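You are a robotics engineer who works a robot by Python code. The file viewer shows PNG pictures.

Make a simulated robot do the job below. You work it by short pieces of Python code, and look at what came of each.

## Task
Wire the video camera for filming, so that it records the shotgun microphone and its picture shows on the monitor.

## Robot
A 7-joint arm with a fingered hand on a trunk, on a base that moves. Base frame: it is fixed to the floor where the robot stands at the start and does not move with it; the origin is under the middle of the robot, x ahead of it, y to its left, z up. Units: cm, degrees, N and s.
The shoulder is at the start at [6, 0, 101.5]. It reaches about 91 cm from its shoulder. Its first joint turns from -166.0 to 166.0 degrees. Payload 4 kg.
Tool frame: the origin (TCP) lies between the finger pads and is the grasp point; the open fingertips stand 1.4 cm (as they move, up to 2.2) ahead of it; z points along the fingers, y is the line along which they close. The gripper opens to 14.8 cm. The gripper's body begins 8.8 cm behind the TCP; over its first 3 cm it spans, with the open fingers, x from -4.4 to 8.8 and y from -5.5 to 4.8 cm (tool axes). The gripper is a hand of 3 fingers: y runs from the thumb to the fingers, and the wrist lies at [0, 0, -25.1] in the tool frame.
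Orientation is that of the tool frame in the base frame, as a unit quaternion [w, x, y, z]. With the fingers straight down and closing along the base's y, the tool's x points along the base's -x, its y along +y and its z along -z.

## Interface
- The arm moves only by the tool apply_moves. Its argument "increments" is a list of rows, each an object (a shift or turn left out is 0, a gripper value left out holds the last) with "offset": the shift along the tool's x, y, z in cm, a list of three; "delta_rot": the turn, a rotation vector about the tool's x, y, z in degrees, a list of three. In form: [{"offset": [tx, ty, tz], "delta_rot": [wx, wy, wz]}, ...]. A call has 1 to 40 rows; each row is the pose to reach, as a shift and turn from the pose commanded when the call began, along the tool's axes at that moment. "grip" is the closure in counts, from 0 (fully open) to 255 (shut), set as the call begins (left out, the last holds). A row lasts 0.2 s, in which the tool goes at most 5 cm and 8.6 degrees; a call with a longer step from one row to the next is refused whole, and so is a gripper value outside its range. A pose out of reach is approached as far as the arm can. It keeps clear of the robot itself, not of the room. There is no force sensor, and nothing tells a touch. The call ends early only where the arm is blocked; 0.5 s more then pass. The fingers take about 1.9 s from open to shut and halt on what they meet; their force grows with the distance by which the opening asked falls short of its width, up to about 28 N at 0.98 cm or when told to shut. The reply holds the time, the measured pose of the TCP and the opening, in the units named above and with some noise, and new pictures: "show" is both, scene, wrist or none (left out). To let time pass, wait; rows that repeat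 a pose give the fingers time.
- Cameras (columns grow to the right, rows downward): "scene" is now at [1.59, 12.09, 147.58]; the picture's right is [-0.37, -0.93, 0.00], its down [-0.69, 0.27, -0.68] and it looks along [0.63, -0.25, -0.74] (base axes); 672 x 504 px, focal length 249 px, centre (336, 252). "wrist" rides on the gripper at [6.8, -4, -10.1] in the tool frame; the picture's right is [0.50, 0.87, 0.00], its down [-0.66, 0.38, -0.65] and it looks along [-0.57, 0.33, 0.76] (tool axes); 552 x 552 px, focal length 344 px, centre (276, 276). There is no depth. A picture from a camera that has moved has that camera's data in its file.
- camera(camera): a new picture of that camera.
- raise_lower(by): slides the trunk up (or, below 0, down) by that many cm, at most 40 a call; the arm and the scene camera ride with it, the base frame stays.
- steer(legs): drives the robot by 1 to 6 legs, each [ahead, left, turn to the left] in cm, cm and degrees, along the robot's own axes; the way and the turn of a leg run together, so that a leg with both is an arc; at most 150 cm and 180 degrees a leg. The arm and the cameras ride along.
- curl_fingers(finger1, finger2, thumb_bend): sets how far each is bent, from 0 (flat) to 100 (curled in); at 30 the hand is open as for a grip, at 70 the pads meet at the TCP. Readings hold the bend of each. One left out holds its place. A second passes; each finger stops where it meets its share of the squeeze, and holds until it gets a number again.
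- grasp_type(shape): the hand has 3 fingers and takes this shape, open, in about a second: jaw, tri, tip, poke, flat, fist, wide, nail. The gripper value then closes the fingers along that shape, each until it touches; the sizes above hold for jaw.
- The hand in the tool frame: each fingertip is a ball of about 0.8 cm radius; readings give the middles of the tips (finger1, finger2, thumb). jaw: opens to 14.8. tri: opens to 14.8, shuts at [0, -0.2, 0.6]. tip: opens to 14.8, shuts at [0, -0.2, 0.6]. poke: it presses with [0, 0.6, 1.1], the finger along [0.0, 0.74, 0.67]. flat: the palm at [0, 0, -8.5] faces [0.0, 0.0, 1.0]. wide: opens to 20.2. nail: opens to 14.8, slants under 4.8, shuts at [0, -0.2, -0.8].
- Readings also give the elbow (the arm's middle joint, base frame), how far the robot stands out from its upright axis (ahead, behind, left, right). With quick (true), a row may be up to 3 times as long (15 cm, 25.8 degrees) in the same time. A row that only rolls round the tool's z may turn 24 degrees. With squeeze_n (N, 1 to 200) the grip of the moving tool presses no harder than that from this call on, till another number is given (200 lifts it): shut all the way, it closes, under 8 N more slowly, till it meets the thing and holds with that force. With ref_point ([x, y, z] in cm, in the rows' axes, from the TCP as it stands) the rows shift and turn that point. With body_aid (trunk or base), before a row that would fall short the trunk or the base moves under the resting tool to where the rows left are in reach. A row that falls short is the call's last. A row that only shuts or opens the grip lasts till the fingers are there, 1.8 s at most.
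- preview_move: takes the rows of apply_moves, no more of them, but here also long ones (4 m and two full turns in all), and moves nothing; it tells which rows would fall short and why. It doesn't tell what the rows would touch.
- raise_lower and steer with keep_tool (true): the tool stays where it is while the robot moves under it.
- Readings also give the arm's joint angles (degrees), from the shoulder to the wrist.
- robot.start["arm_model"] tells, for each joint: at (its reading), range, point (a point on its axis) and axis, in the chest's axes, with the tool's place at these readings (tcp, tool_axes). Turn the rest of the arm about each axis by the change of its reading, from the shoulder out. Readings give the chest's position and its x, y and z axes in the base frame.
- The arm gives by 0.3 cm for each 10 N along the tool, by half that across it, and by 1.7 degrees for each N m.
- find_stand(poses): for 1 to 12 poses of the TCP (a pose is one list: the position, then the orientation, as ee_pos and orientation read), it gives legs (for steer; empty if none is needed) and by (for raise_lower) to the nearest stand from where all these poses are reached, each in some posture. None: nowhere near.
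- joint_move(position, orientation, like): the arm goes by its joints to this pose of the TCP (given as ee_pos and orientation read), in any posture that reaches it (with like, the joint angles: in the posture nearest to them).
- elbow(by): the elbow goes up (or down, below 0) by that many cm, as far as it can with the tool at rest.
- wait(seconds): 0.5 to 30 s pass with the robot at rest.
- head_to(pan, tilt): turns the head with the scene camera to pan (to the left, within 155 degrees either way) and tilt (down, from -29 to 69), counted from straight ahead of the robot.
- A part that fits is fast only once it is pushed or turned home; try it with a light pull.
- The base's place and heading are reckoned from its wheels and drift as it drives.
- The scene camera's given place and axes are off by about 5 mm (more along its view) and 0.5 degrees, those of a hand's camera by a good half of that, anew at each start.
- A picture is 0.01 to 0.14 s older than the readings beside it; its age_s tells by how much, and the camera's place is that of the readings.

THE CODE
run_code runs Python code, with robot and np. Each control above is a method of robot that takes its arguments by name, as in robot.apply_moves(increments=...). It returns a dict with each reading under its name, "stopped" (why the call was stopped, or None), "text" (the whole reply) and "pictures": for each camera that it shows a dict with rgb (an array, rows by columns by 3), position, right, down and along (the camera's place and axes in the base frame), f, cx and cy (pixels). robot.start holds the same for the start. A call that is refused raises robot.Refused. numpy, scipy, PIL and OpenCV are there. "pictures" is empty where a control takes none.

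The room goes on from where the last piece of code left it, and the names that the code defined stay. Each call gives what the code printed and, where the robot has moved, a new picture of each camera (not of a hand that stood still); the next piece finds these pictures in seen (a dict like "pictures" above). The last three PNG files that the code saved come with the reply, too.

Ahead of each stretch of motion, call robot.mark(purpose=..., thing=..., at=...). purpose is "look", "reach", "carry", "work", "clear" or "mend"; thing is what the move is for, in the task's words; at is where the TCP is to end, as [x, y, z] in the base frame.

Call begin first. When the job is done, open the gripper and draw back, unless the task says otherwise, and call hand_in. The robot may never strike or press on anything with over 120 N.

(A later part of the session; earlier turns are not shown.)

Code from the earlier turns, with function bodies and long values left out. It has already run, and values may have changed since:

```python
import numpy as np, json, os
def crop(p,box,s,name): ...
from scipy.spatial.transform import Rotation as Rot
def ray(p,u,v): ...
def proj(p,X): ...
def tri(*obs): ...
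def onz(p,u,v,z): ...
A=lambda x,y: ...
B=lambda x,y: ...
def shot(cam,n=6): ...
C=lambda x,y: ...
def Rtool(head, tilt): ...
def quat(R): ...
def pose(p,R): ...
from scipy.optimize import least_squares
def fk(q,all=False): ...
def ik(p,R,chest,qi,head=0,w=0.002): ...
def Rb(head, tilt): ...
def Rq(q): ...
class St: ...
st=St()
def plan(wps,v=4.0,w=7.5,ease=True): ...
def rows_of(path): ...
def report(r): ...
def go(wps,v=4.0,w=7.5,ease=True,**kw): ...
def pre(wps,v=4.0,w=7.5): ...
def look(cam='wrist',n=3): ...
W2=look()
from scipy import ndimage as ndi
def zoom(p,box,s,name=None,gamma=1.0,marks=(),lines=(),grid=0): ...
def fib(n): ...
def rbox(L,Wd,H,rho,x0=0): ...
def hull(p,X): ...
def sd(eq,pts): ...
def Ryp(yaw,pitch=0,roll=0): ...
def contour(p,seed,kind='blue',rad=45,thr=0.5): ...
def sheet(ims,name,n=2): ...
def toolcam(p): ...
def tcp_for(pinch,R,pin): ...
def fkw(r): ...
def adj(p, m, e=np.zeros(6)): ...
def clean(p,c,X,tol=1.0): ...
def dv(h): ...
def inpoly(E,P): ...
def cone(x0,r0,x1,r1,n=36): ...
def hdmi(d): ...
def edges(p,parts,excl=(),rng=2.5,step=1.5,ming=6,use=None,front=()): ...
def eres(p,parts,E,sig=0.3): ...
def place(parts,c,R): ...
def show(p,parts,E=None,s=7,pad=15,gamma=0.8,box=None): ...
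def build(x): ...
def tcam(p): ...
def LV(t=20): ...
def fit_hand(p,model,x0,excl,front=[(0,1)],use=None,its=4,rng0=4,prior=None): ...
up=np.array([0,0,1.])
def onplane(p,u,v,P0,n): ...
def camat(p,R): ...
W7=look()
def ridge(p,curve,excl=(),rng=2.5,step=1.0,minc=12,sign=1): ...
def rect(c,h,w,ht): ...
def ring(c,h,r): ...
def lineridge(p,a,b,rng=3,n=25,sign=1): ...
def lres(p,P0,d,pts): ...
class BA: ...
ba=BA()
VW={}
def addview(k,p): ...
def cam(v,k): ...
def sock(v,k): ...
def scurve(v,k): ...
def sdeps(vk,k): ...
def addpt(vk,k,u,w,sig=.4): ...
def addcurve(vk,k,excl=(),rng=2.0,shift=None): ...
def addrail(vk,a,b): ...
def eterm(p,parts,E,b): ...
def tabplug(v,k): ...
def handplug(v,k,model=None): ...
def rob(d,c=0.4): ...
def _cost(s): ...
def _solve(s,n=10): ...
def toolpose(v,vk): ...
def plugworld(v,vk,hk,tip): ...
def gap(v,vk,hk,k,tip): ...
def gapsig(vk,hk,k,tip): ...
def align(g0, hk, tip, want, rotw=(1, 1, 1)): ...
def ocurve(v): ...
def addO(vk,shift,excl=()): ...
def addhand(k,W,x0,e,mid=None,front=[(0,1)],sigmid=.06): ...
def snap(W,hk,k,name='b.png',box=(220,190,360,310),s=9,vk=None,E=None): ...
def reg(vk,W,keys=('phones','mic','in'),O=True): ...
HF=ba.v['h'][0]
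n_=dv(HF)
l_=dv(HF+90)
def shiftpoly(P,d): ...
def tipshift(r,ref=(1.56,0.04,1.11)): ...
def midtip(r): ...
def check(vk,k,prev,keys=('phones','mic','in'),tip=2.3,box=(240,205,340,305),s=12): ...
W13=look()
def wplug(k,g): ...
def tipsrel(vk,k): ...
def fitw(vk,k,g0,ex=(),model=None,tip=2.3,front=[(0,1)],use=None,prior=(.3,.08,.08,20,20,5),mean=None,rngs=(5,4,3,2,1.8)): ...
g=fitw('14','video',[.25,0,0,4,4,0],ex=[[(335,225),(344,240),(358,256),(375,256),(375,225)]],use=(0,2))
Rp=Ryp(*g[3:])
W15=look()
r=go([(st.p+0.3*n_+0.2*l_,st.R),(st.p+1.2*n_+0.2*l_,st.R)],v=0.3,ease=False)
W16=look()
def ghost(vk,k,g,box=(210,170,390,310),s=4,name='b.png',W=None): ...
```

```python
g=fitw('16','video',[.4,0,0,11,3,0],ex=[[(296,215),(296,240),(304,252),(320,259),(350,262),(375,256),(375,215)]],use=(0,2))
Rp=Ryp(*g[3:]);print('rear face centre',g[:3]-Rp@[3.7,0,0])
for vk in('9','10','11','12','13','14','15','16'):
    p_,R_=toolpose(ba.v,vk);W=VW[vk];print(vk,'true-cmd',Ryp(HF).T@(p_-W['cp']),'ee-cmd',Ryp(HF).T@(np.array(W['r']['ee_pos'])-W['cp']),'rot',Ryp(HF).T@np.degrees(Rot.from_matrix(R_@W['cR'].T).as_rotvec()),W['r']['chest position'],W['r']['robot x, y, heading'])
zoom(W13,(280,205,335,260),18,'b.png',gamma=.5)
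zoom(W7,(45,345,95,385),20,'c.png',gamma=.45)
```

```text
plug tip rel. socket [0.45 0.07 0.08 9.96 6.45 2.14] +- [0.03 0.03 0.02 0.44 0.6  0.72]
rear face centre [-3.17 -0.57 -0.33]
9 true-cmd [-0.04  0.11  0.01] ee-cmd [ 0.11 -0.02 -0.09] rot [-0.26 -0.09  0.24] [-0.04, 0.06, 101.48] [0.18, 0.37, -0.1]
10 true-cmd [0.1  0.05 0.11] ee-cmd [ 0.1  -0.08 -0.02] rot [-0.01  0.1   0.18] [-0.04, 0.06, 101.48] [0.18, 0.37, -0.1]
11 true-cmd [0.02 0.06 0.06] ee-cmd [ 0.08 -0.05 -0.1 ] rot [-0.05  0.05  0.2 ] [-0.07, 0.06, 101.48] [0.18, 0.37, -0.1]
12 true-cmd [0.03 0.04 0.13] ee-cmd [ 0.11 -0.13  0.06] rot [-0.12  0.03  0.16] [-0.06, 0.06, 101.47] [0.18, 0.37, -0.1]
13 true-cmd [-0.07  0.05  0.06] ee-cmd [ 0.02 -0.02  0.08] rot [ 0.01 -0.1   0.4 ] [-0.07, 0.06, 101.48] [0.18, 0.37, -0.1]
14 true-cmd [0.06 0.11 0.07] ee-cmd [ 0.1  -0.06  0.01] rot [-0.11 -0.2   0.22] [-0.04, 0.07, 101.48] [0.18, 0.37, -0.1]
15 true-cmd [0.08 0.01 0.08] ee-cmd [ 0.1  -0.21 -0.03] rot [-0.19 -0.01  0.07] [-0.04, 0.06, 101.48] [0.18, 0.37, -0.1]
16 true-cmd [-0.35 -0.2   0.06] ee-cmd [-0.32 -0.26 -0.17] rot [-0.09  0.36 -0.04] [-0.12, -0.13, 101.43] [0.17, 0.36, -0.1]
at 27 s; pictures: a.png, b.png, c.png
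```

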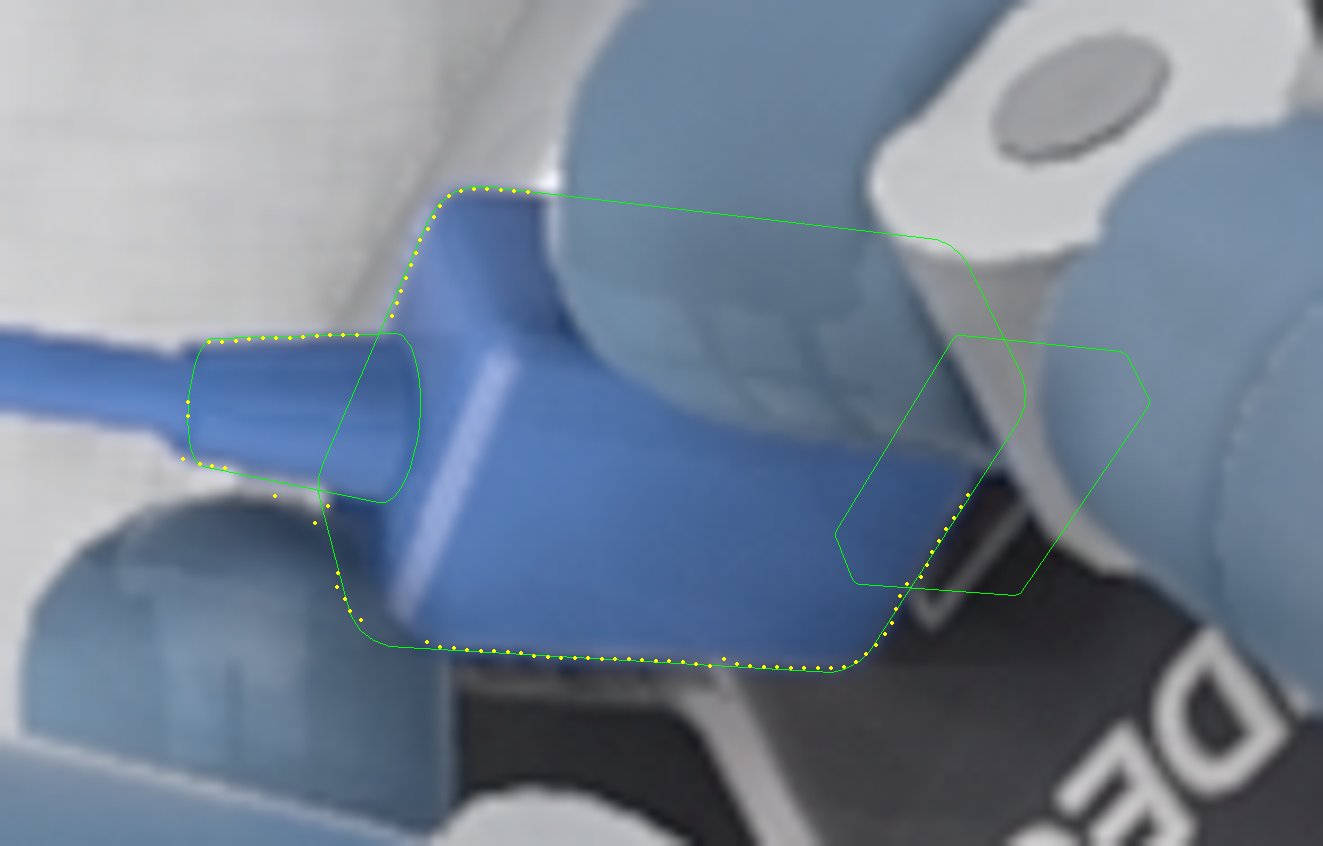

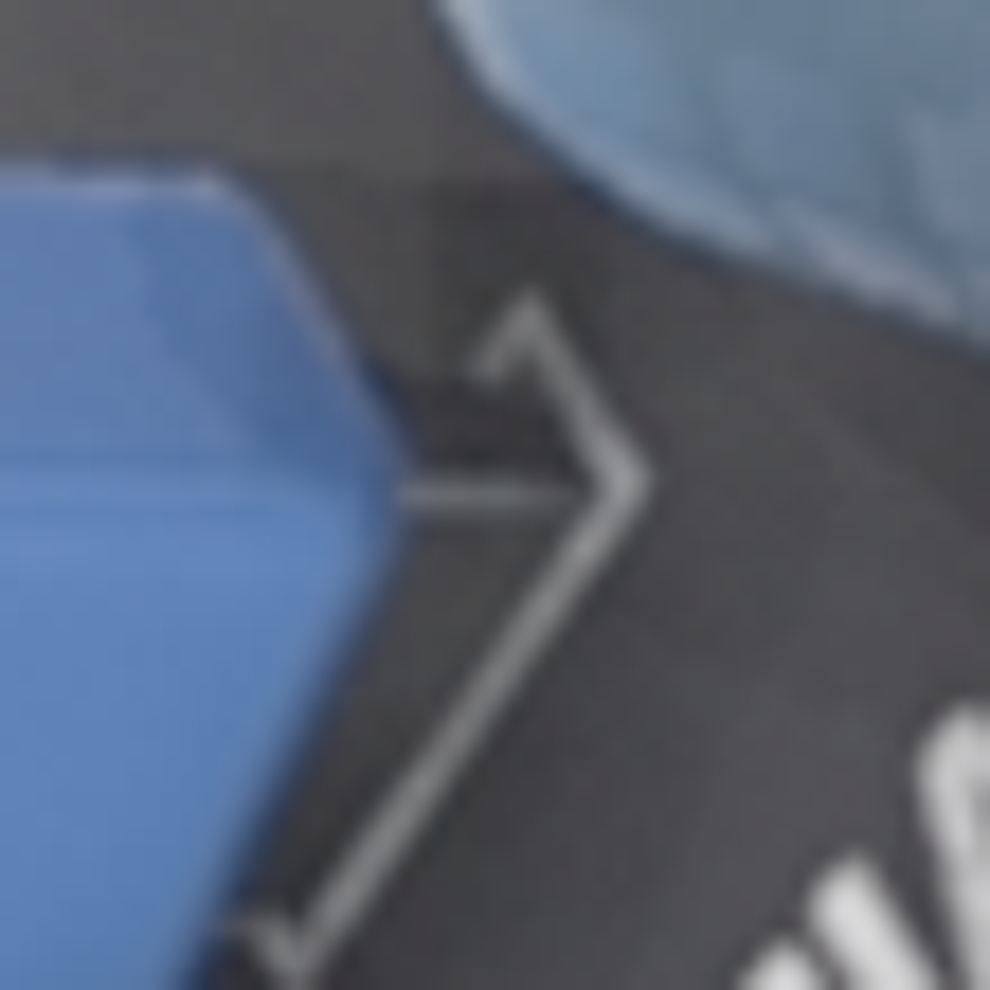

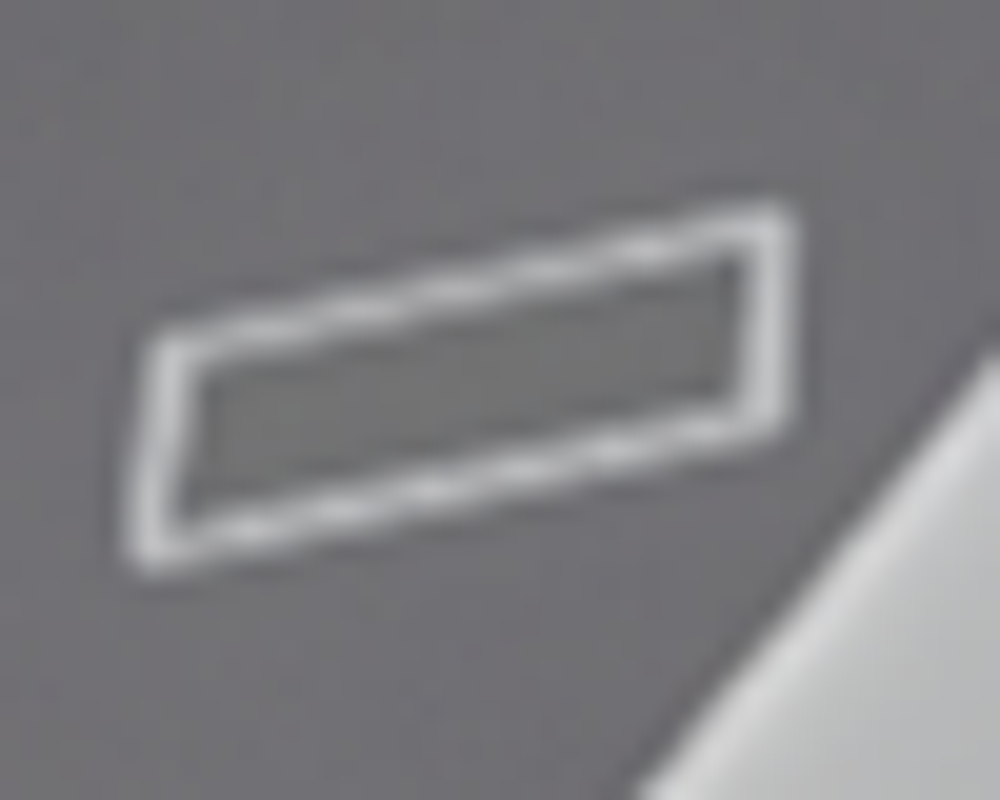

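```python
r=go([(st.p+0.62*l_+0.35*up,st.R)],v=0.2,ease=False)
W17=look();reg('17',W17,('phones','mic'));ba.solve(4);tipsrel('17','video');print('true-cmd',Ryp(HF).T@(toolpose(ba.v,'17')[0]-st.p))
ghost('17','video',[.9,0,0,0,0,0],box=(230,190,370,310),s=5.5)
```

```text
t 27.8 stopped None ee [67.95, 6.23, 85.46] err [-0.15 -0.29 -0.1 ] rot err [-0.29  0.17 -0.28]
  q [-13.1, 42.7, -16.0, 82.6, 29.2, 39.3, -35.5] bend [66.0, 67.0, 99.0] tips [[1.52, 0.46, 0.49], [-1.71, 0.16, 0.51], [0.04, 2.8, -3.73]] chest [-0.01, -0.08, 101.37]
  phones [459.43 102.19] [65.1 -1.   2.5]
  mic [391.05 190.58] [53.4  0.   1. ]
tcp [-3.8   0.43  0.55] tips [array([-3.12,  1.92,  0.31]), array([-3.56, -1.28,  0.07]), array([-2.52,  0.25,  5.03])]
true-cmd [-0.23 -0.19 -0.01]
at 28 s; pictures: scene, wrist, b.png
```

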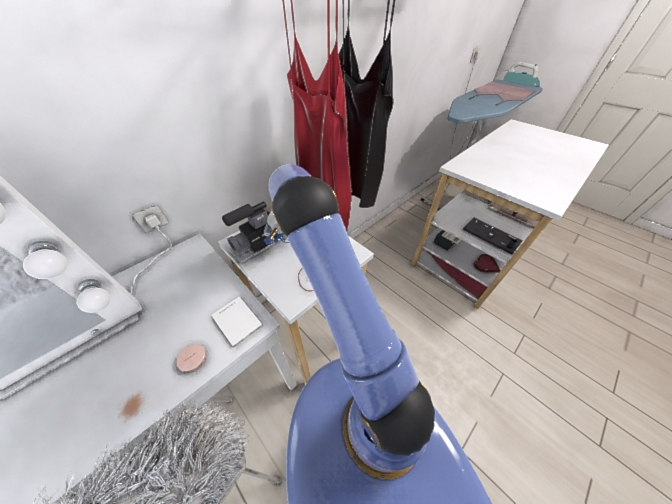

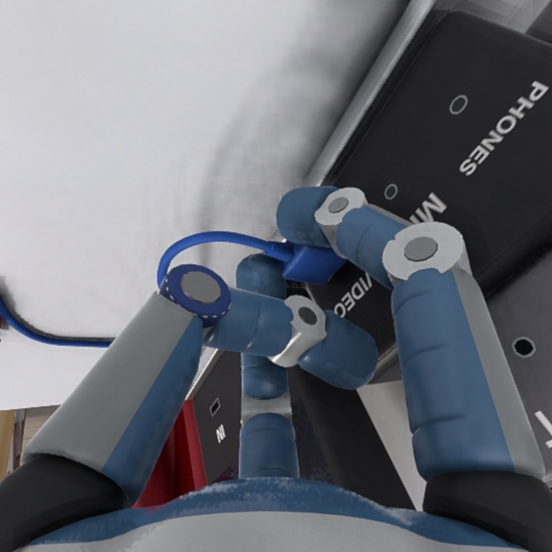

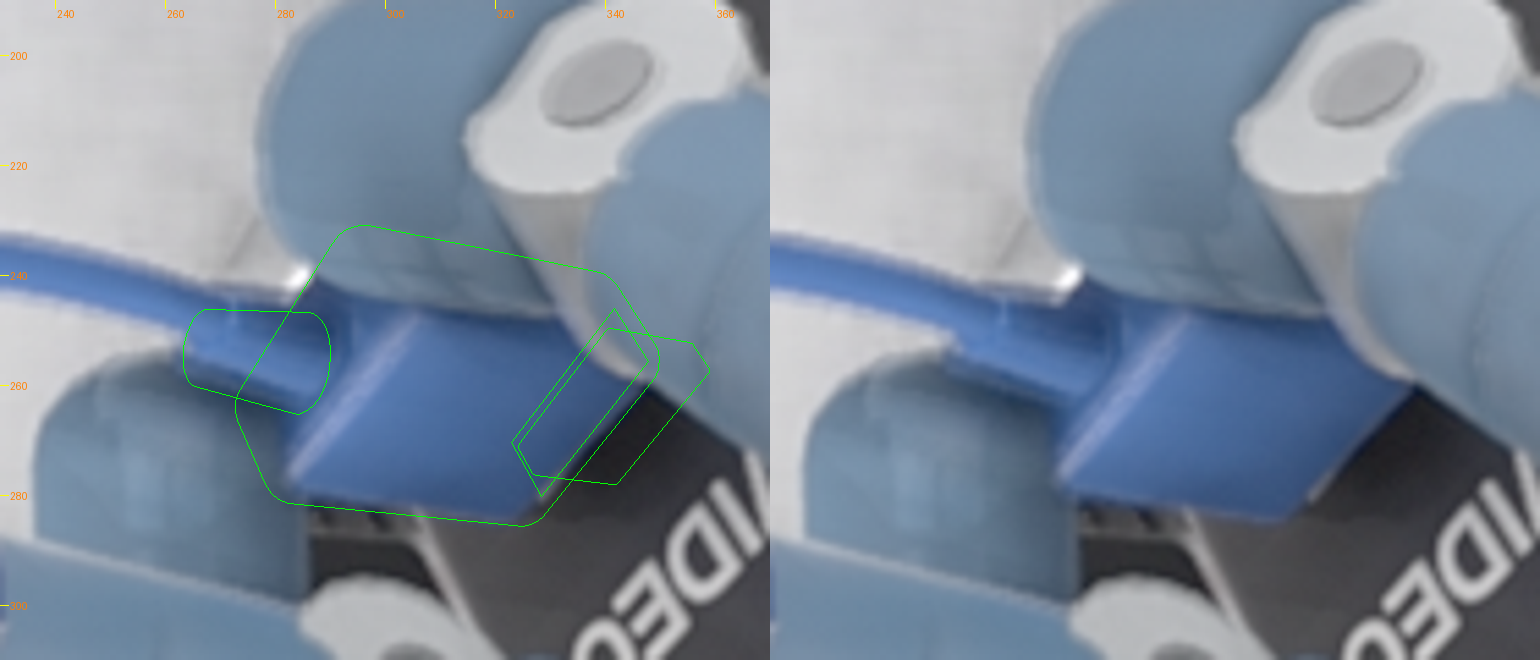

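```python
r=robot.camera(camera='wrist');print(r['text'][:400] if 'text' in r else r.keys())
W18=look();reg('18',W18,('phones','mic'));ba.solve(4);tipsrel('18','video')
g=fitw('18','video',[.8,0,0,-4,0,0],ex=[[(270,215),(281,240),(296,247),(320,251),(336,251),(350,263),(375,266),(375,215)],[(235,250),(262,250),(284,264),(288,285),(235,285)]],use=(0,2))
ghost('18','video',[.9,0,0,0,0,0],box=(230,190,370,310),s=5.5)
```

```text
taken
  phones [459.51 102.3 ] [62.3 -1.   2.5]
  mic [391.14 190.63] [51.3  0.   1. ]
tcp [-3.79  0.42  0.52] tips [array([-3.11,  1.92,  0.28]), array([-3.55, -1.29,  0.04]), array([-2.51,  0.25,  5.  ])]
plug tip rel. socket [ 0.61  0.07  0.22 -2.47  2.74  2.87] +- [0.05 0.04 0.03 0.42 0.76 0.63]
at 28 s; pictures: a.png, b.png
```

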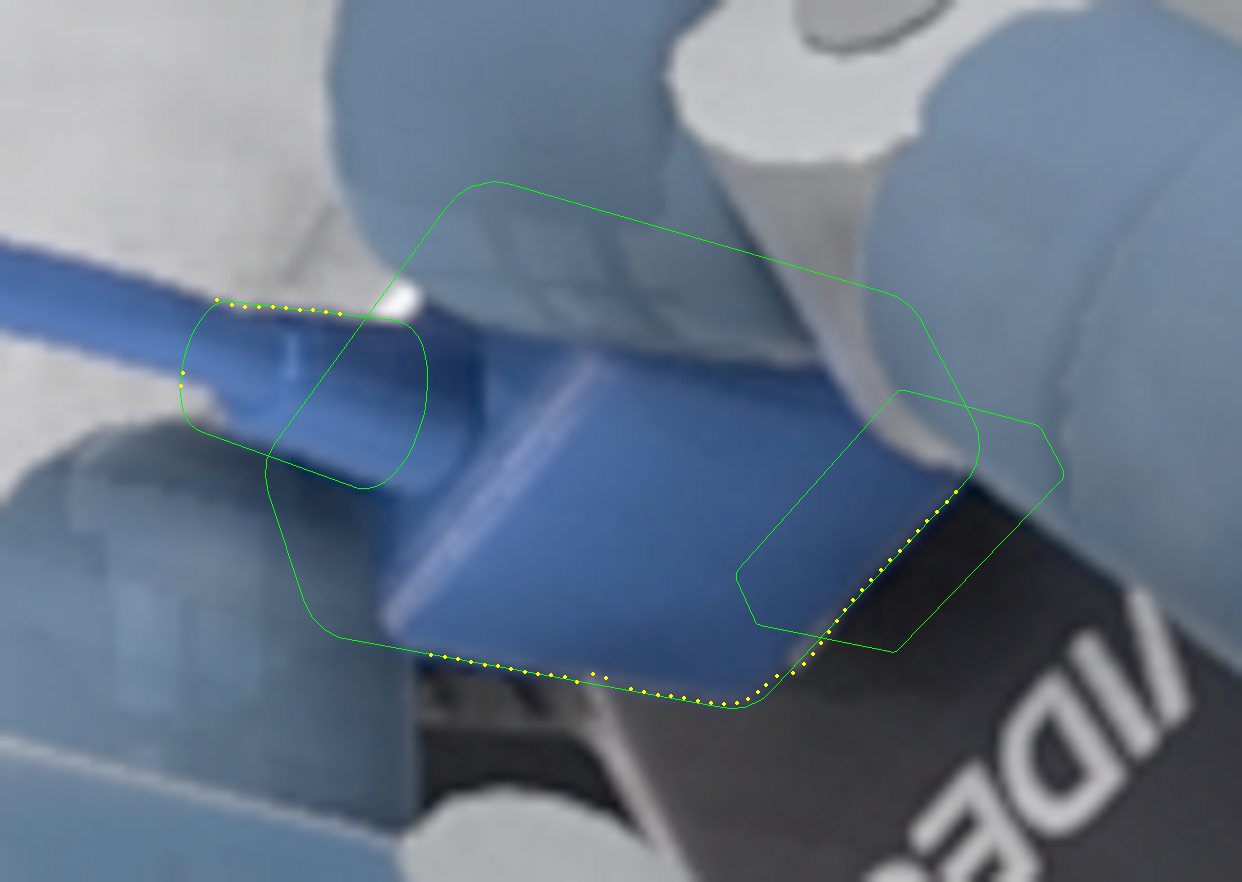

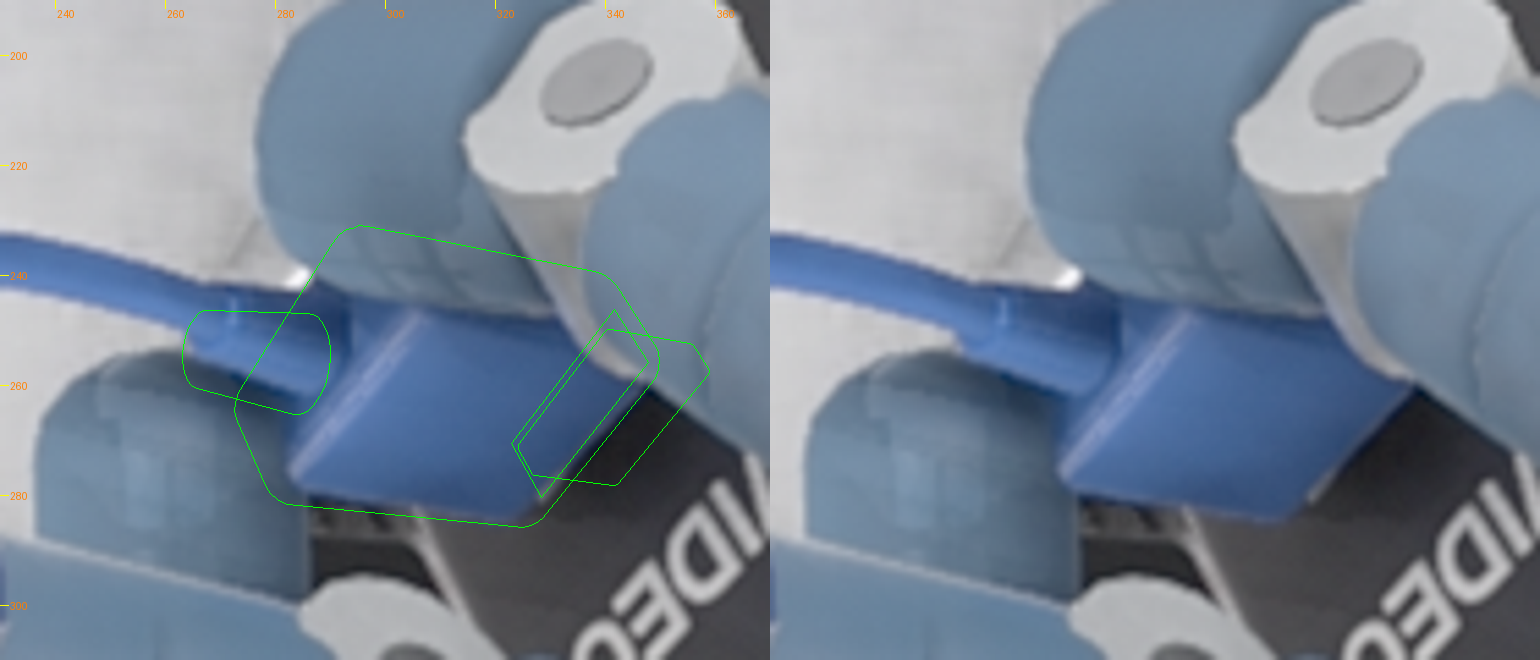

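```python
ex18=[[(270,215),(281,240),(296,247),(320,251),(336,251),(350,263),(375,266),(375,215)],[(235,256),(270,258),(284,264),(288,285),(235,285)]]
g=fitw('18','video',[.78,-.04,0,-7,0,0],ex=ex18,use=(0,2),prior=(.3,.012,.012,20,20,1),mean=(.8,-.04,0,0,0,0),rngs=(3,3,2,1.8))
Rp=Ryp(*g[3:]);print('rear face centre',g[:3]-Rp@[3.7,0,0])
```

```text
plug tip rel. socket [ 0.74 -0.06  0.03 -4.72 -0.27  0.11] +- [0.02 0.01 0.01 0.37 0.49 0.55]
rear face centre [-2.94  0.25  0.05]
at 28 s; pictures: a.png
```

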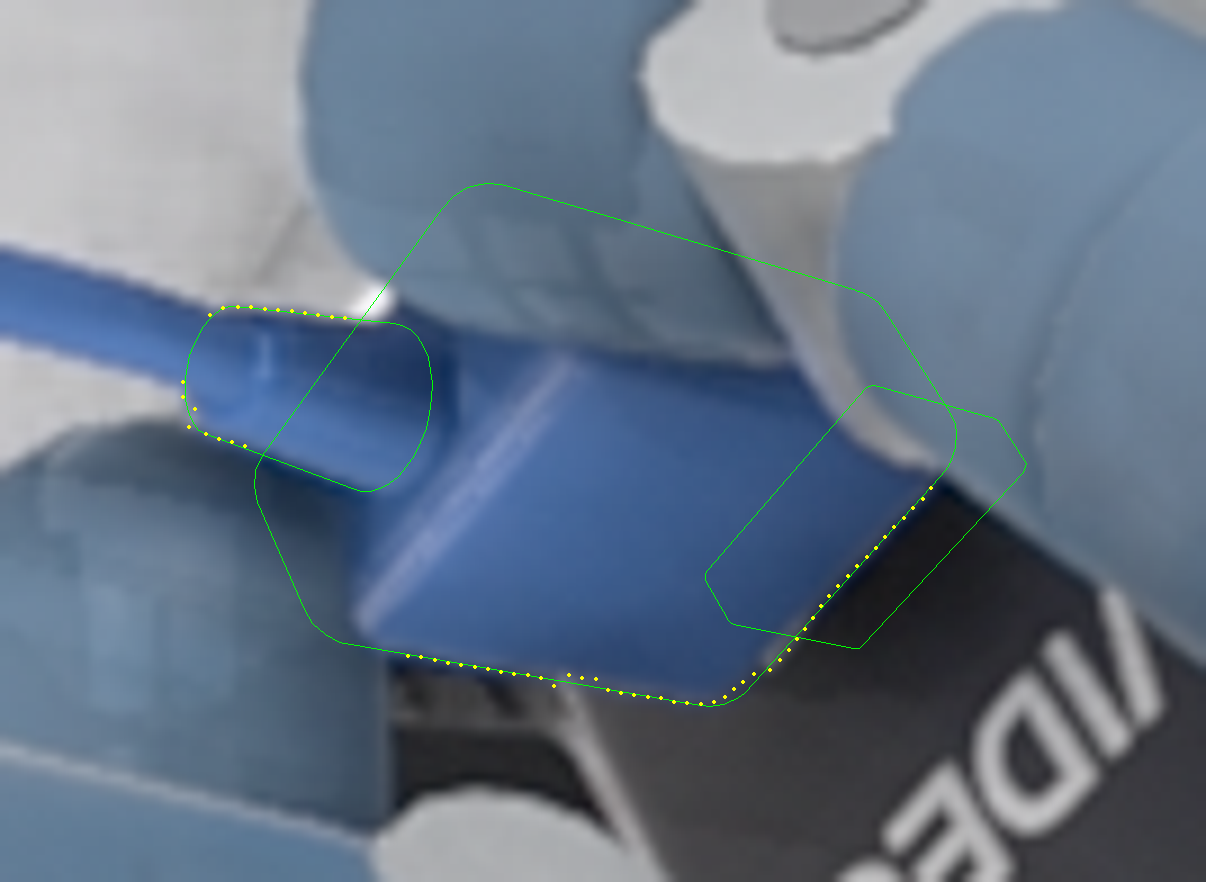

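```python
r=go([(st.p-0.4*l_+0.2*n_-0.05*up,st.R)],v=0.15,ease=False)
_=shot('wrist',2)
W19=look();reg('19',W19,('phones','mic'));ba.solve(4);tipsrel('19','video');print('true-cmd',Ryp(HF).T@(toolpose(ba.v,'19')[0]-st.p))
ghost('19','video',[.9,0,0,0,0,0],box=(230,190,370,310),s=5.5)
```

```text
t 29.1 stopped None ee [68.1, 6.18, 85.4] err [-0.34 -0.04 -0.11] rot err [-0.12  0.43 -0.07]
  q [-12.7, 43.3, -15.7, 81.7, 29.3, 40.0, -35.6] bend [64.0, 65.0, 100.0] tips [[1.26, 1.58, 0.72], [-1.67, 0.27, 0.6], [-0.01, 2.78, -4.13]] chest [-0.06, -0.05, 101.37]
  phones [462.64 102.94] [63.4 -3.   2. ]
  mic [394.34 190.95] [51.7 -2.5  2. ]
tcp [-3.76  0.4   0.42] tips [array([-1.96,  1.57,  0.35]), array([-3.38, -1.27, -0.11]), array([-2.62,  0.15,  5.26])]
true-cmd [-0.38  0.17 -0.06]
at 29 s; pictures: scene, wrist, b.png
```

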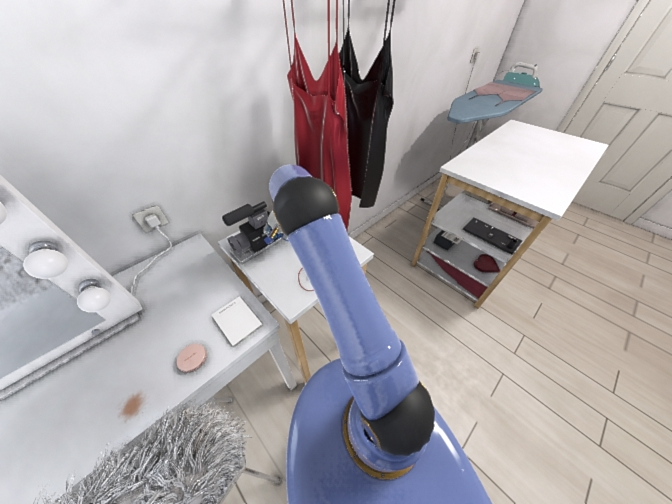

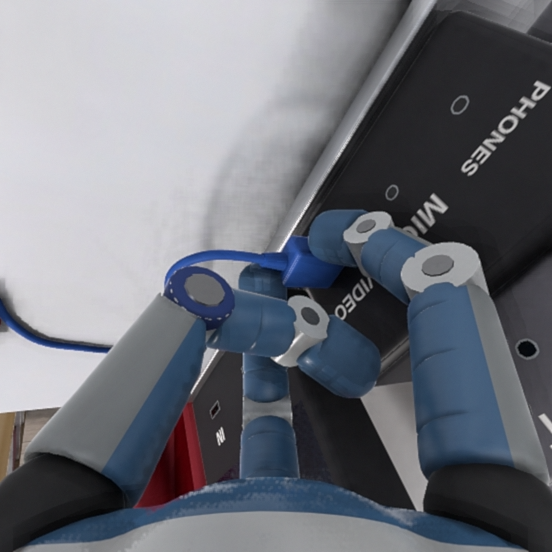

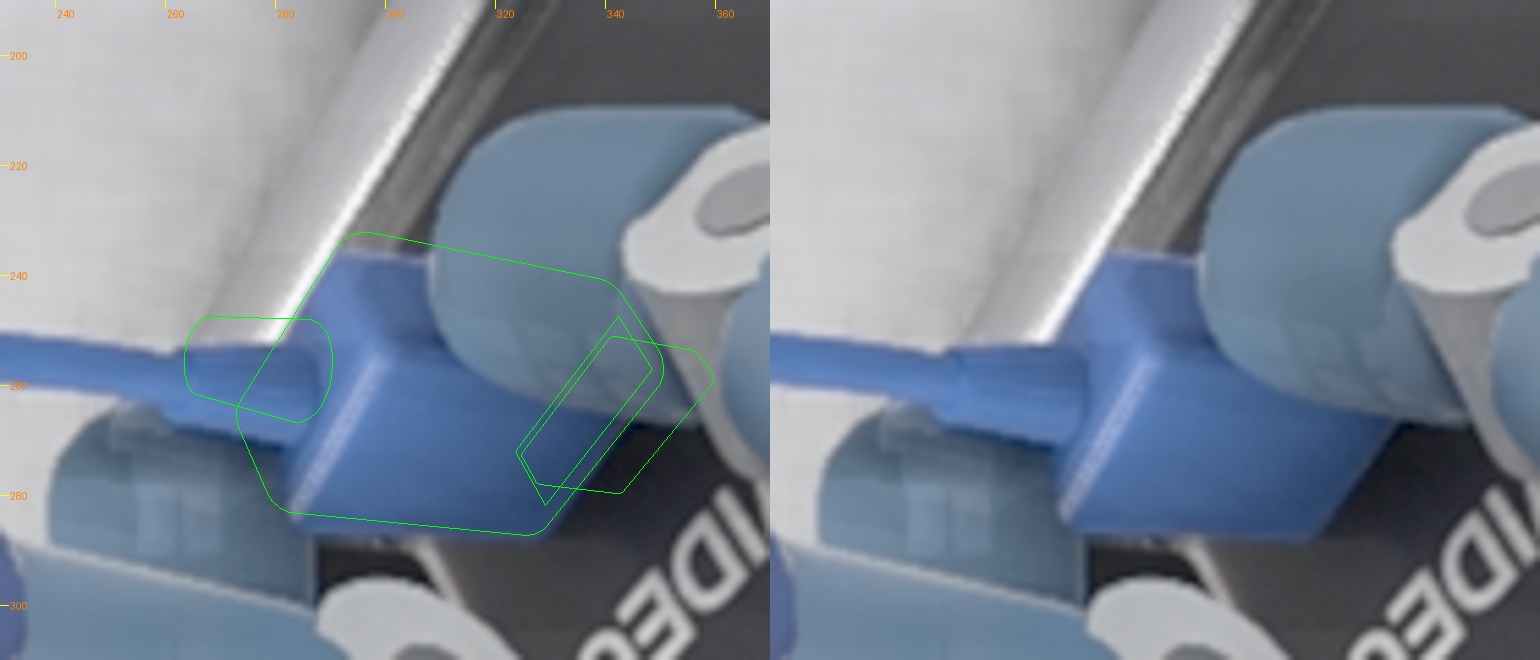

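```python
ex19=[[(305,215),(305,245),(312,260),(328,268),(345,270),(375,270),(375,215)],[(235,266),(270,269),(284,274),(288,290),(235,290)]]
g=fitw('19','video',[.9,0,0,4,0,0],ex=ex19,use=(0,2),prior=(.3,.03,.03,20,20,2),mean=(.9,0,0,0,0,0),rngs=(3,3,2,1.8))
Rp=Ryp(*g[3:]);print('rear face centre',g[:3]-Rp@[3.7,0,0])
```

```text
plug tip rel. socket [ 0.88  0.03  0.03  3.35 -0.42 -0.94] +- [0.03 0.02 0.02 0.37 0.49 0.7 ]
rear face centre [-2.81 -0.18  0.05]
at 29 s; pictures: a.png
```

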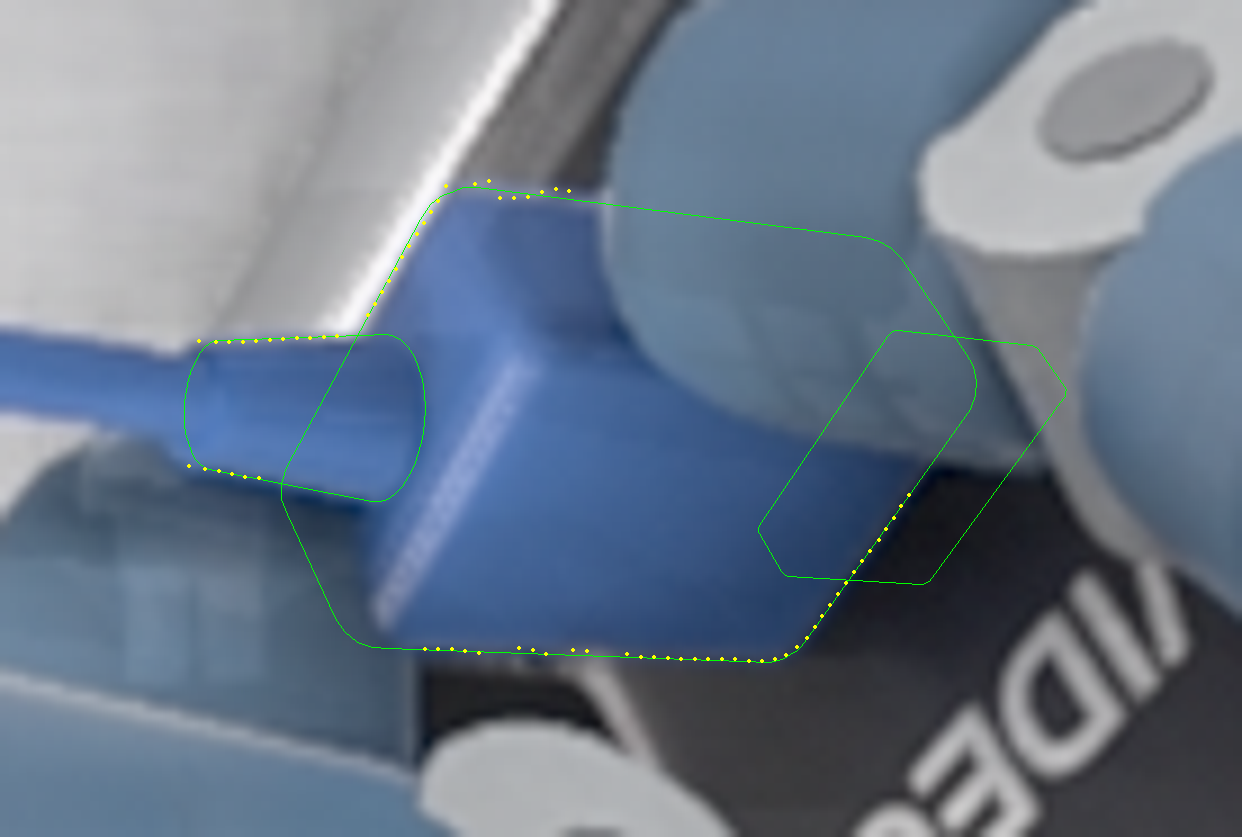

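```python
r=go([(st.p+0.2*l_,st.R),(st.p+0.2*l_+0.08*n_,st.R),(st.p+0.1*l_-0.6*n_,st.R)],v=0.2,ease=False)
robot.mark(purpose='clear',thing='video cable plug',at=[float(a) for a in st.p-1.5*n_+5*up])
r=robot.curl_fingers(finger1=58,finger2=58);report(r)
_=shot('wrist',1)
W20=look();reg('20',W20,('phones','mic'));ba.solve(4);tipsrel('20','video')
g=fitw('20','video',[.9,0,0,1,0,0],use=(0,2),prior=(.3,.05,.05,20,20,2),mean=(.9,0,0,0,0,0),rngs=(3,3,2,1.8))
ghost('20','video',[.9,0,0,0,0,0],box=(240,200,380,320),s=5.5)
```

```text
t 30.3 stopped None ee [67.71, 6.0, 85.41] err [-0.13 -0.09 -0.1 ] rot err [-0.08  0.27 -0.15]
  q [-12.6, 42.4, -15.5, 83.3, 29.4, 39.1, -36.2] bend [64.0, 63.0, 100.0] tips [[1.26, 1.55, 0.64], [-1.75, 0.74, 0.7], [-0.01, 2.78, -4.13]] chest [-0.0, -0.04, 101.37]
t 31.4 stopped None ee [67.85, 6.02, 85.5] err [ 0.01 -0.07 -0.01] rot err [-0.1  -0.08  0.24]
  q [-12.5, 42.4, -15.3, 83.1, 29.4, 38.9, -36.5] bend [57.0, 57.0, 100.0] tips [[2.75, 1.57, 0.6], [-2.74, 1.67, 0.58], [-0.06, 2.8, -3.8]] chest [0.03, -0.03, 101.38]
  phones [461.01 107.67] [66.7 -1.  -2.5]
  mic [393.87 193.05] [ 0.3 -4.   4. ]
tcp [-3.94  0.38  0.56] tips [array([-2.13,  3.05,  0.67]), array([-2.31, -2.44,  0.53]), array([-2.71,  0.1 ,  5.11])]
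plug tip rel. socket [ 0.72  0.15  0.12  2.98 -0.66 -2.27] +- [0.02 0.02 0.02 0.4  0.43 0.57]
at 31 s; pictures: scene, wrist, a.png, b.png
```

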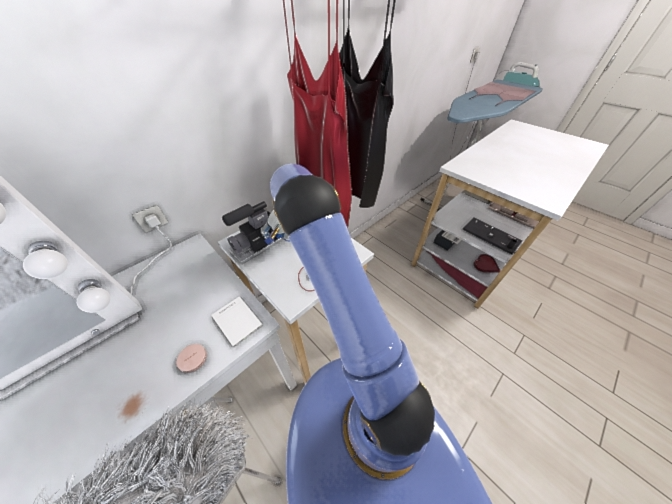

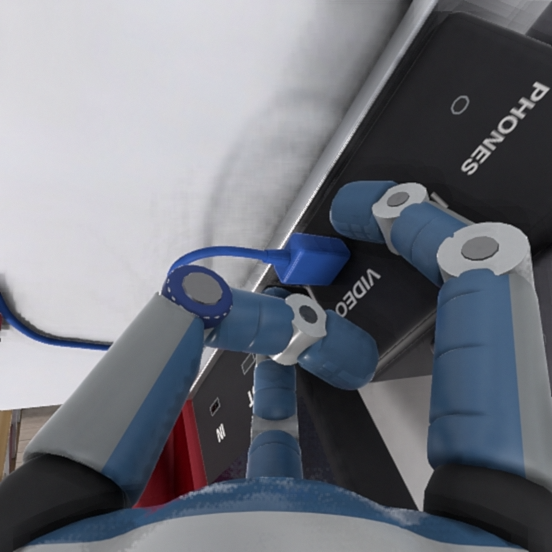

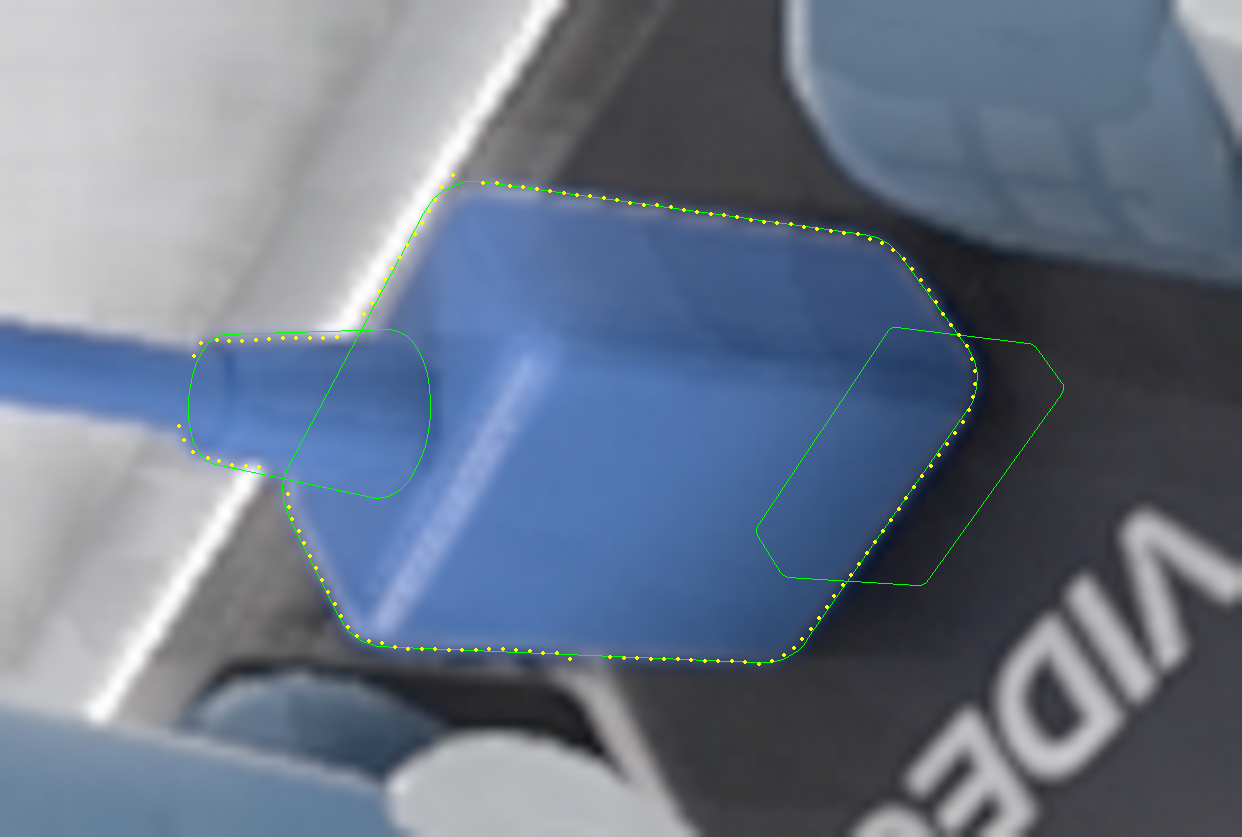

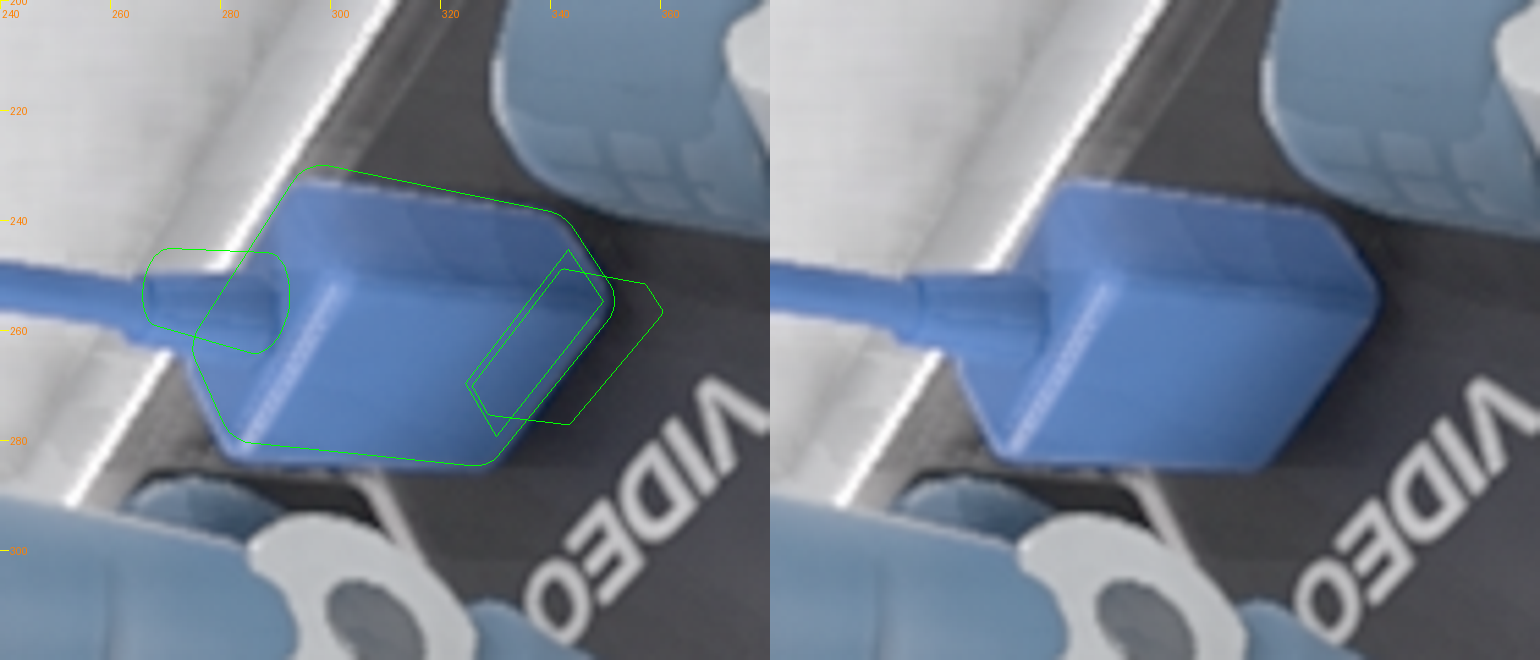

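```python
def autoO(vk,excl=()):
    c=cam(ba.v,vk);img=np.asarray(VW[vk]['rgb'],float).mean(2);P=proj(c,ocurve(ba.v));best=None
    for dx in np.arange(-5,5.1,.5):
        for dy in np.arange(-5,5.1,.5):
            val=np.percentile(ndi.map_coordinates(img,[P[:,1]+dy-.5,P[:,0]+dx-.5],order=1),25)
            if best is None or val>best[0]: best=(val,dx,dy)
    print('O',np.round(best,1));return addO(vk,P.mean(0)+best[1:],excl)
o=autoO('20',[[(330,318),(360,318),(360,335),(330,335)]])
addcurve('20','in',shift=(214.5,407.3),rng=1.75)
autoO('13',[[(290,296),(320,296),(320,310),(290,310)]]) if False else None
ba.solve(6);print({n:round(float(f(ba.v)@f(ba.v)),1) for n,d,f in ba.terms if '20' in n})
g=fitw('20','video',[.85,0,0,3,0,0],use=(0,2),prior=(.3,.03,.03,20,20,2),mean=(.9,.03,0,0,0,0),rngs=(3,2,1.8))
g=fitw('20','video',[.85,0,0,3,0,0],use=(0,2),prior=(.3,1,1,20,20,2),mean=(.9,.03,0,0,0,0),rngs=(3,2,1.8))
c=cam(ba.v,'20');zoom(W20,(195,380,235,430),14,'b.png',gamma=.6,lines=[hull(c,scurve(ba.v,'in'))[0]])
zoom(W20,(320,230,390,330),10,'a.png',gamma=.5,lines=[hull(c,ocurve(ba.v))[0]],marks=o)
```

```text
O [129.1  -0.5  -0.5]
{'cv20phones': 3.8, 'O20': 3.2, 'cv20in': 10.8}
plug tip rel. socket [ 0.78  0.12  0.08  2.88 -0.84 -2.92] +- [0.02 0.01 0.02 0.4  0.43 0.6 ]
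plug tip rel. socket [ 0.7   0.19  0.16  3.19 -0.51 -1.68] +- [0.03 0.02 0.02 0.4  0.42 0.57]
at 31 s; pictures: b.png, a.png
```

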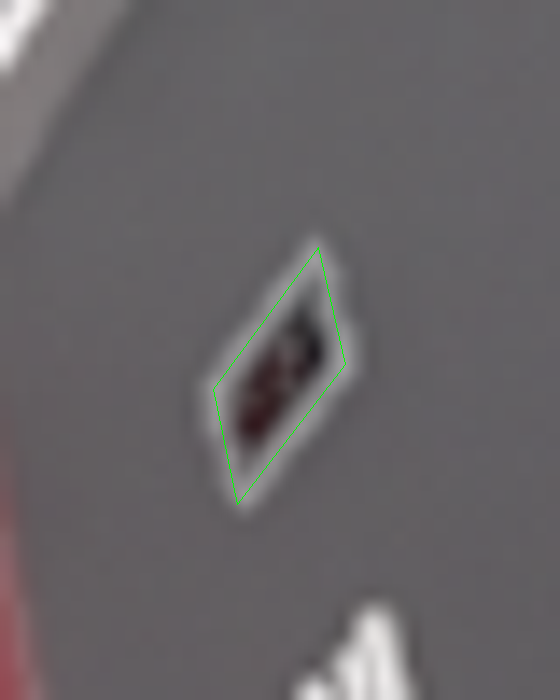

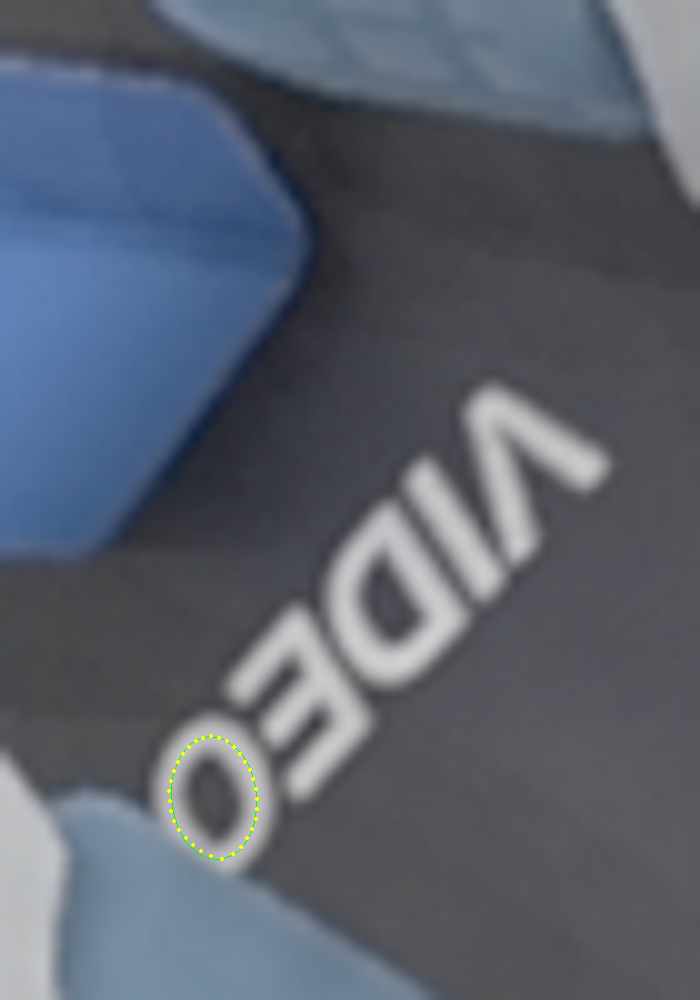

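```python
def Rp_(head,tilt): return Rb(head,tilt)@np.diag([-1.,-1,1])   # plug along tool -y, thumb in front
def ik3(p,R,chest,q3,qi):
    pc=np.array(p)-chest
    def f(x):
        q=np.r_[x[:2],q3,x[2:]];a,b=fk(q);return np.r_[a-pc,Rot.from_matrix(b@R.T).as_rotvec()*30]
    s=least_squares(f,np.r_[qi[:2],qi[3:]]);return np.r_[s.x[:2],q3,s.x[2:]],np.linalg.norm(s.fun)
ch=np.array([0,0,101.4])
for tilt in(25,):
  for k,(p,h,q7) in {'red2':([64,-3,82],-40,-133),'mic':(sock(ba.v,'mic')-2*n_+1.5*up,HF,-190),'in':(sock(ba.v,'in')-2*n_+1.5*up,HF,-200),'out':(sock(ba.v,'out')-2*n_+1.5*up,HF,-190),'blue1':([52,0,82],210,-30)}.items():
    print(k)
    q=np.array([0,45,0,70,0,40,q7])
    for q3 in(0,20,40,60,80):
        q,e=ik3(p,Rp_(h,tilt),ch,q3,q);print('  ',q.round(0),round(e,2),(fk(q,True)[2][3]+ch).round(0))
```

```text
red2
   [  -4.   40.    0.   95.  -34.   32. -108.] 0.0 [ 30.   2. 125.]
   [ 10.  42.  20.  95. -53.  38. -96.] 0.0 [ 31.  -3. 124.]
   [ 23.  47.  40.  95. -69.  48. -88.] 0.0 [ 31.  -8. 122.]
   [ 34.  58.  60.  95. -84.  62. -84.] 0.0 [ 32. -14. 118.]
   [  41.   74.   80.   95. -100.   80.  -85.] 0.0 [ 33. -19. 110.]
mic
   [  -7.   40.    0.   86.   12.   31. -204.] 0.0 [ 30.   3. 125.]
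   [   6.   41.   20.   86.  -13.   31. -187.] 0.0 [ 31.  -2. 124.]
   [  19.   46.   40.   85.  -37.   35. -170.] 0.0 [ 32.  -6. 123.]
   [  29.   56.   60.   85.  -60.   45. -157.] 0.0 [ 33. -11. 119.]
   [  35.   70.   80.   86.  -81.   60. -150.] 0.0 [ 34. -15. 112.]
in
   [  11.   55.    0.   57.   18.   48. -223.] 0.0 [ 35.  -6. 118.]
   [  21.   56.   20.   57.   -4.   47. -212.] 0.0 [ 34.  -9. 117.]
   [  29.   61.   40.   57.  -27.   49. -201.] 0.0 [ 34. -13. 116.]
   [  36.   68.   60.   57.  -50.   55. -191.] 0.0 [ 34. -16. 113.]
   [  39.   77.   80.   57.  -71.   64. -185.] 0.0 [ 34. -18. 108.]
out
   [  -7.   36.    0.   80.   10.   41. -201.] 0.0 [ 28.   3. 127.]
   [   6.   37.   20.   80.   -9.   41. -189.] 0.0 [ 29.  -1. 126.]
   [  18.   41.   40.   80.  -29.   44. -176.] 0.0 [ 30.  -5. 125.]
   [  28.   49.   60.   80.  -50.   51. -165.] 0.0 [ 31. -10. 122.]
   [  33.   62.   80.   80.  -71.   63. -156.] 0.0 [ 33. -13. 117.]
blue1
   [ -5.  48.   0.  79. -10.  76. -20.] 0.0 [ 33.   3. 121.]
   [  7.  50.  20.  79. -24.  79. -10.] 0.0 [ 34.  -2. 121.]
   [ 18.  55.  40.  79. -38.  85.  -1.] 0.0 [ 34.  -7. 119.]
   [ 27.  64.  60.  79. -53.  94.   8.] 0.0 [ 35. -11. 114.]
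   [ 33.  78.  80.  79. -70. 107.  15.] 0.0 [ 36. -15. 108.]
at 31 s; pictures: none, as the robot has not moved
```

```python
T2=adj(toolcam(W2),ba.v['m'])
for nm,(u,v) in {'PIP':(203,288),'DIP':(307,312)}.items():
    o,d=ray(T2,u,v);print(nm,o+d*(0.95-o[0])/d[0])
Rmid=Rot.from_euler('z',85,degrees=True).as_matrix()@Rb(0,0)
Rmid=Rot.from_rotvec(np.radians(12)*dv(-40+90)*-1).as_matrix()@Rmid;print(Rmid[:,2])
robot.mark(purpose='reach',thing='microphone cable plug',at=[63,-3,82])
r=go([(st.p-1.0*n_+3*up,st.R),(np.array([61.5,-1,94]),Rmid)],v=3.5)
W21=look();S21=look('scene');addview('21',W21)
zoom(W21,(0,0,552,400),2.4,'a.png',gamma=.9,grid=50);crop(S21,(220,180,390,320),7,'b.png')
```

```text
PIP [ 0.95 -2.5  -4.13]
DIP [ 0.95  0.7  -3.44]
[ 0.16 -0.13 -0.98]
t 34.2 stopped None ee [61.52, -1.0, 94.08] err [0.02 0.   0.08] rot err [ 0.09  0.1  -0.07]
  q [-12.0, 32.0, -14.0, 82.5, -0.3, 57.3, -84.2] bend [57.0, 57.0, 100.0] tips [[2.75, 1.57, 0.6], [-2.74, 1.67, 0.58], [-0.06, 2.8, -3.8]] chest [0.03, -0.04, 101.41]
at 34 s; pictures: scene, wrist, a.png, b.png
```

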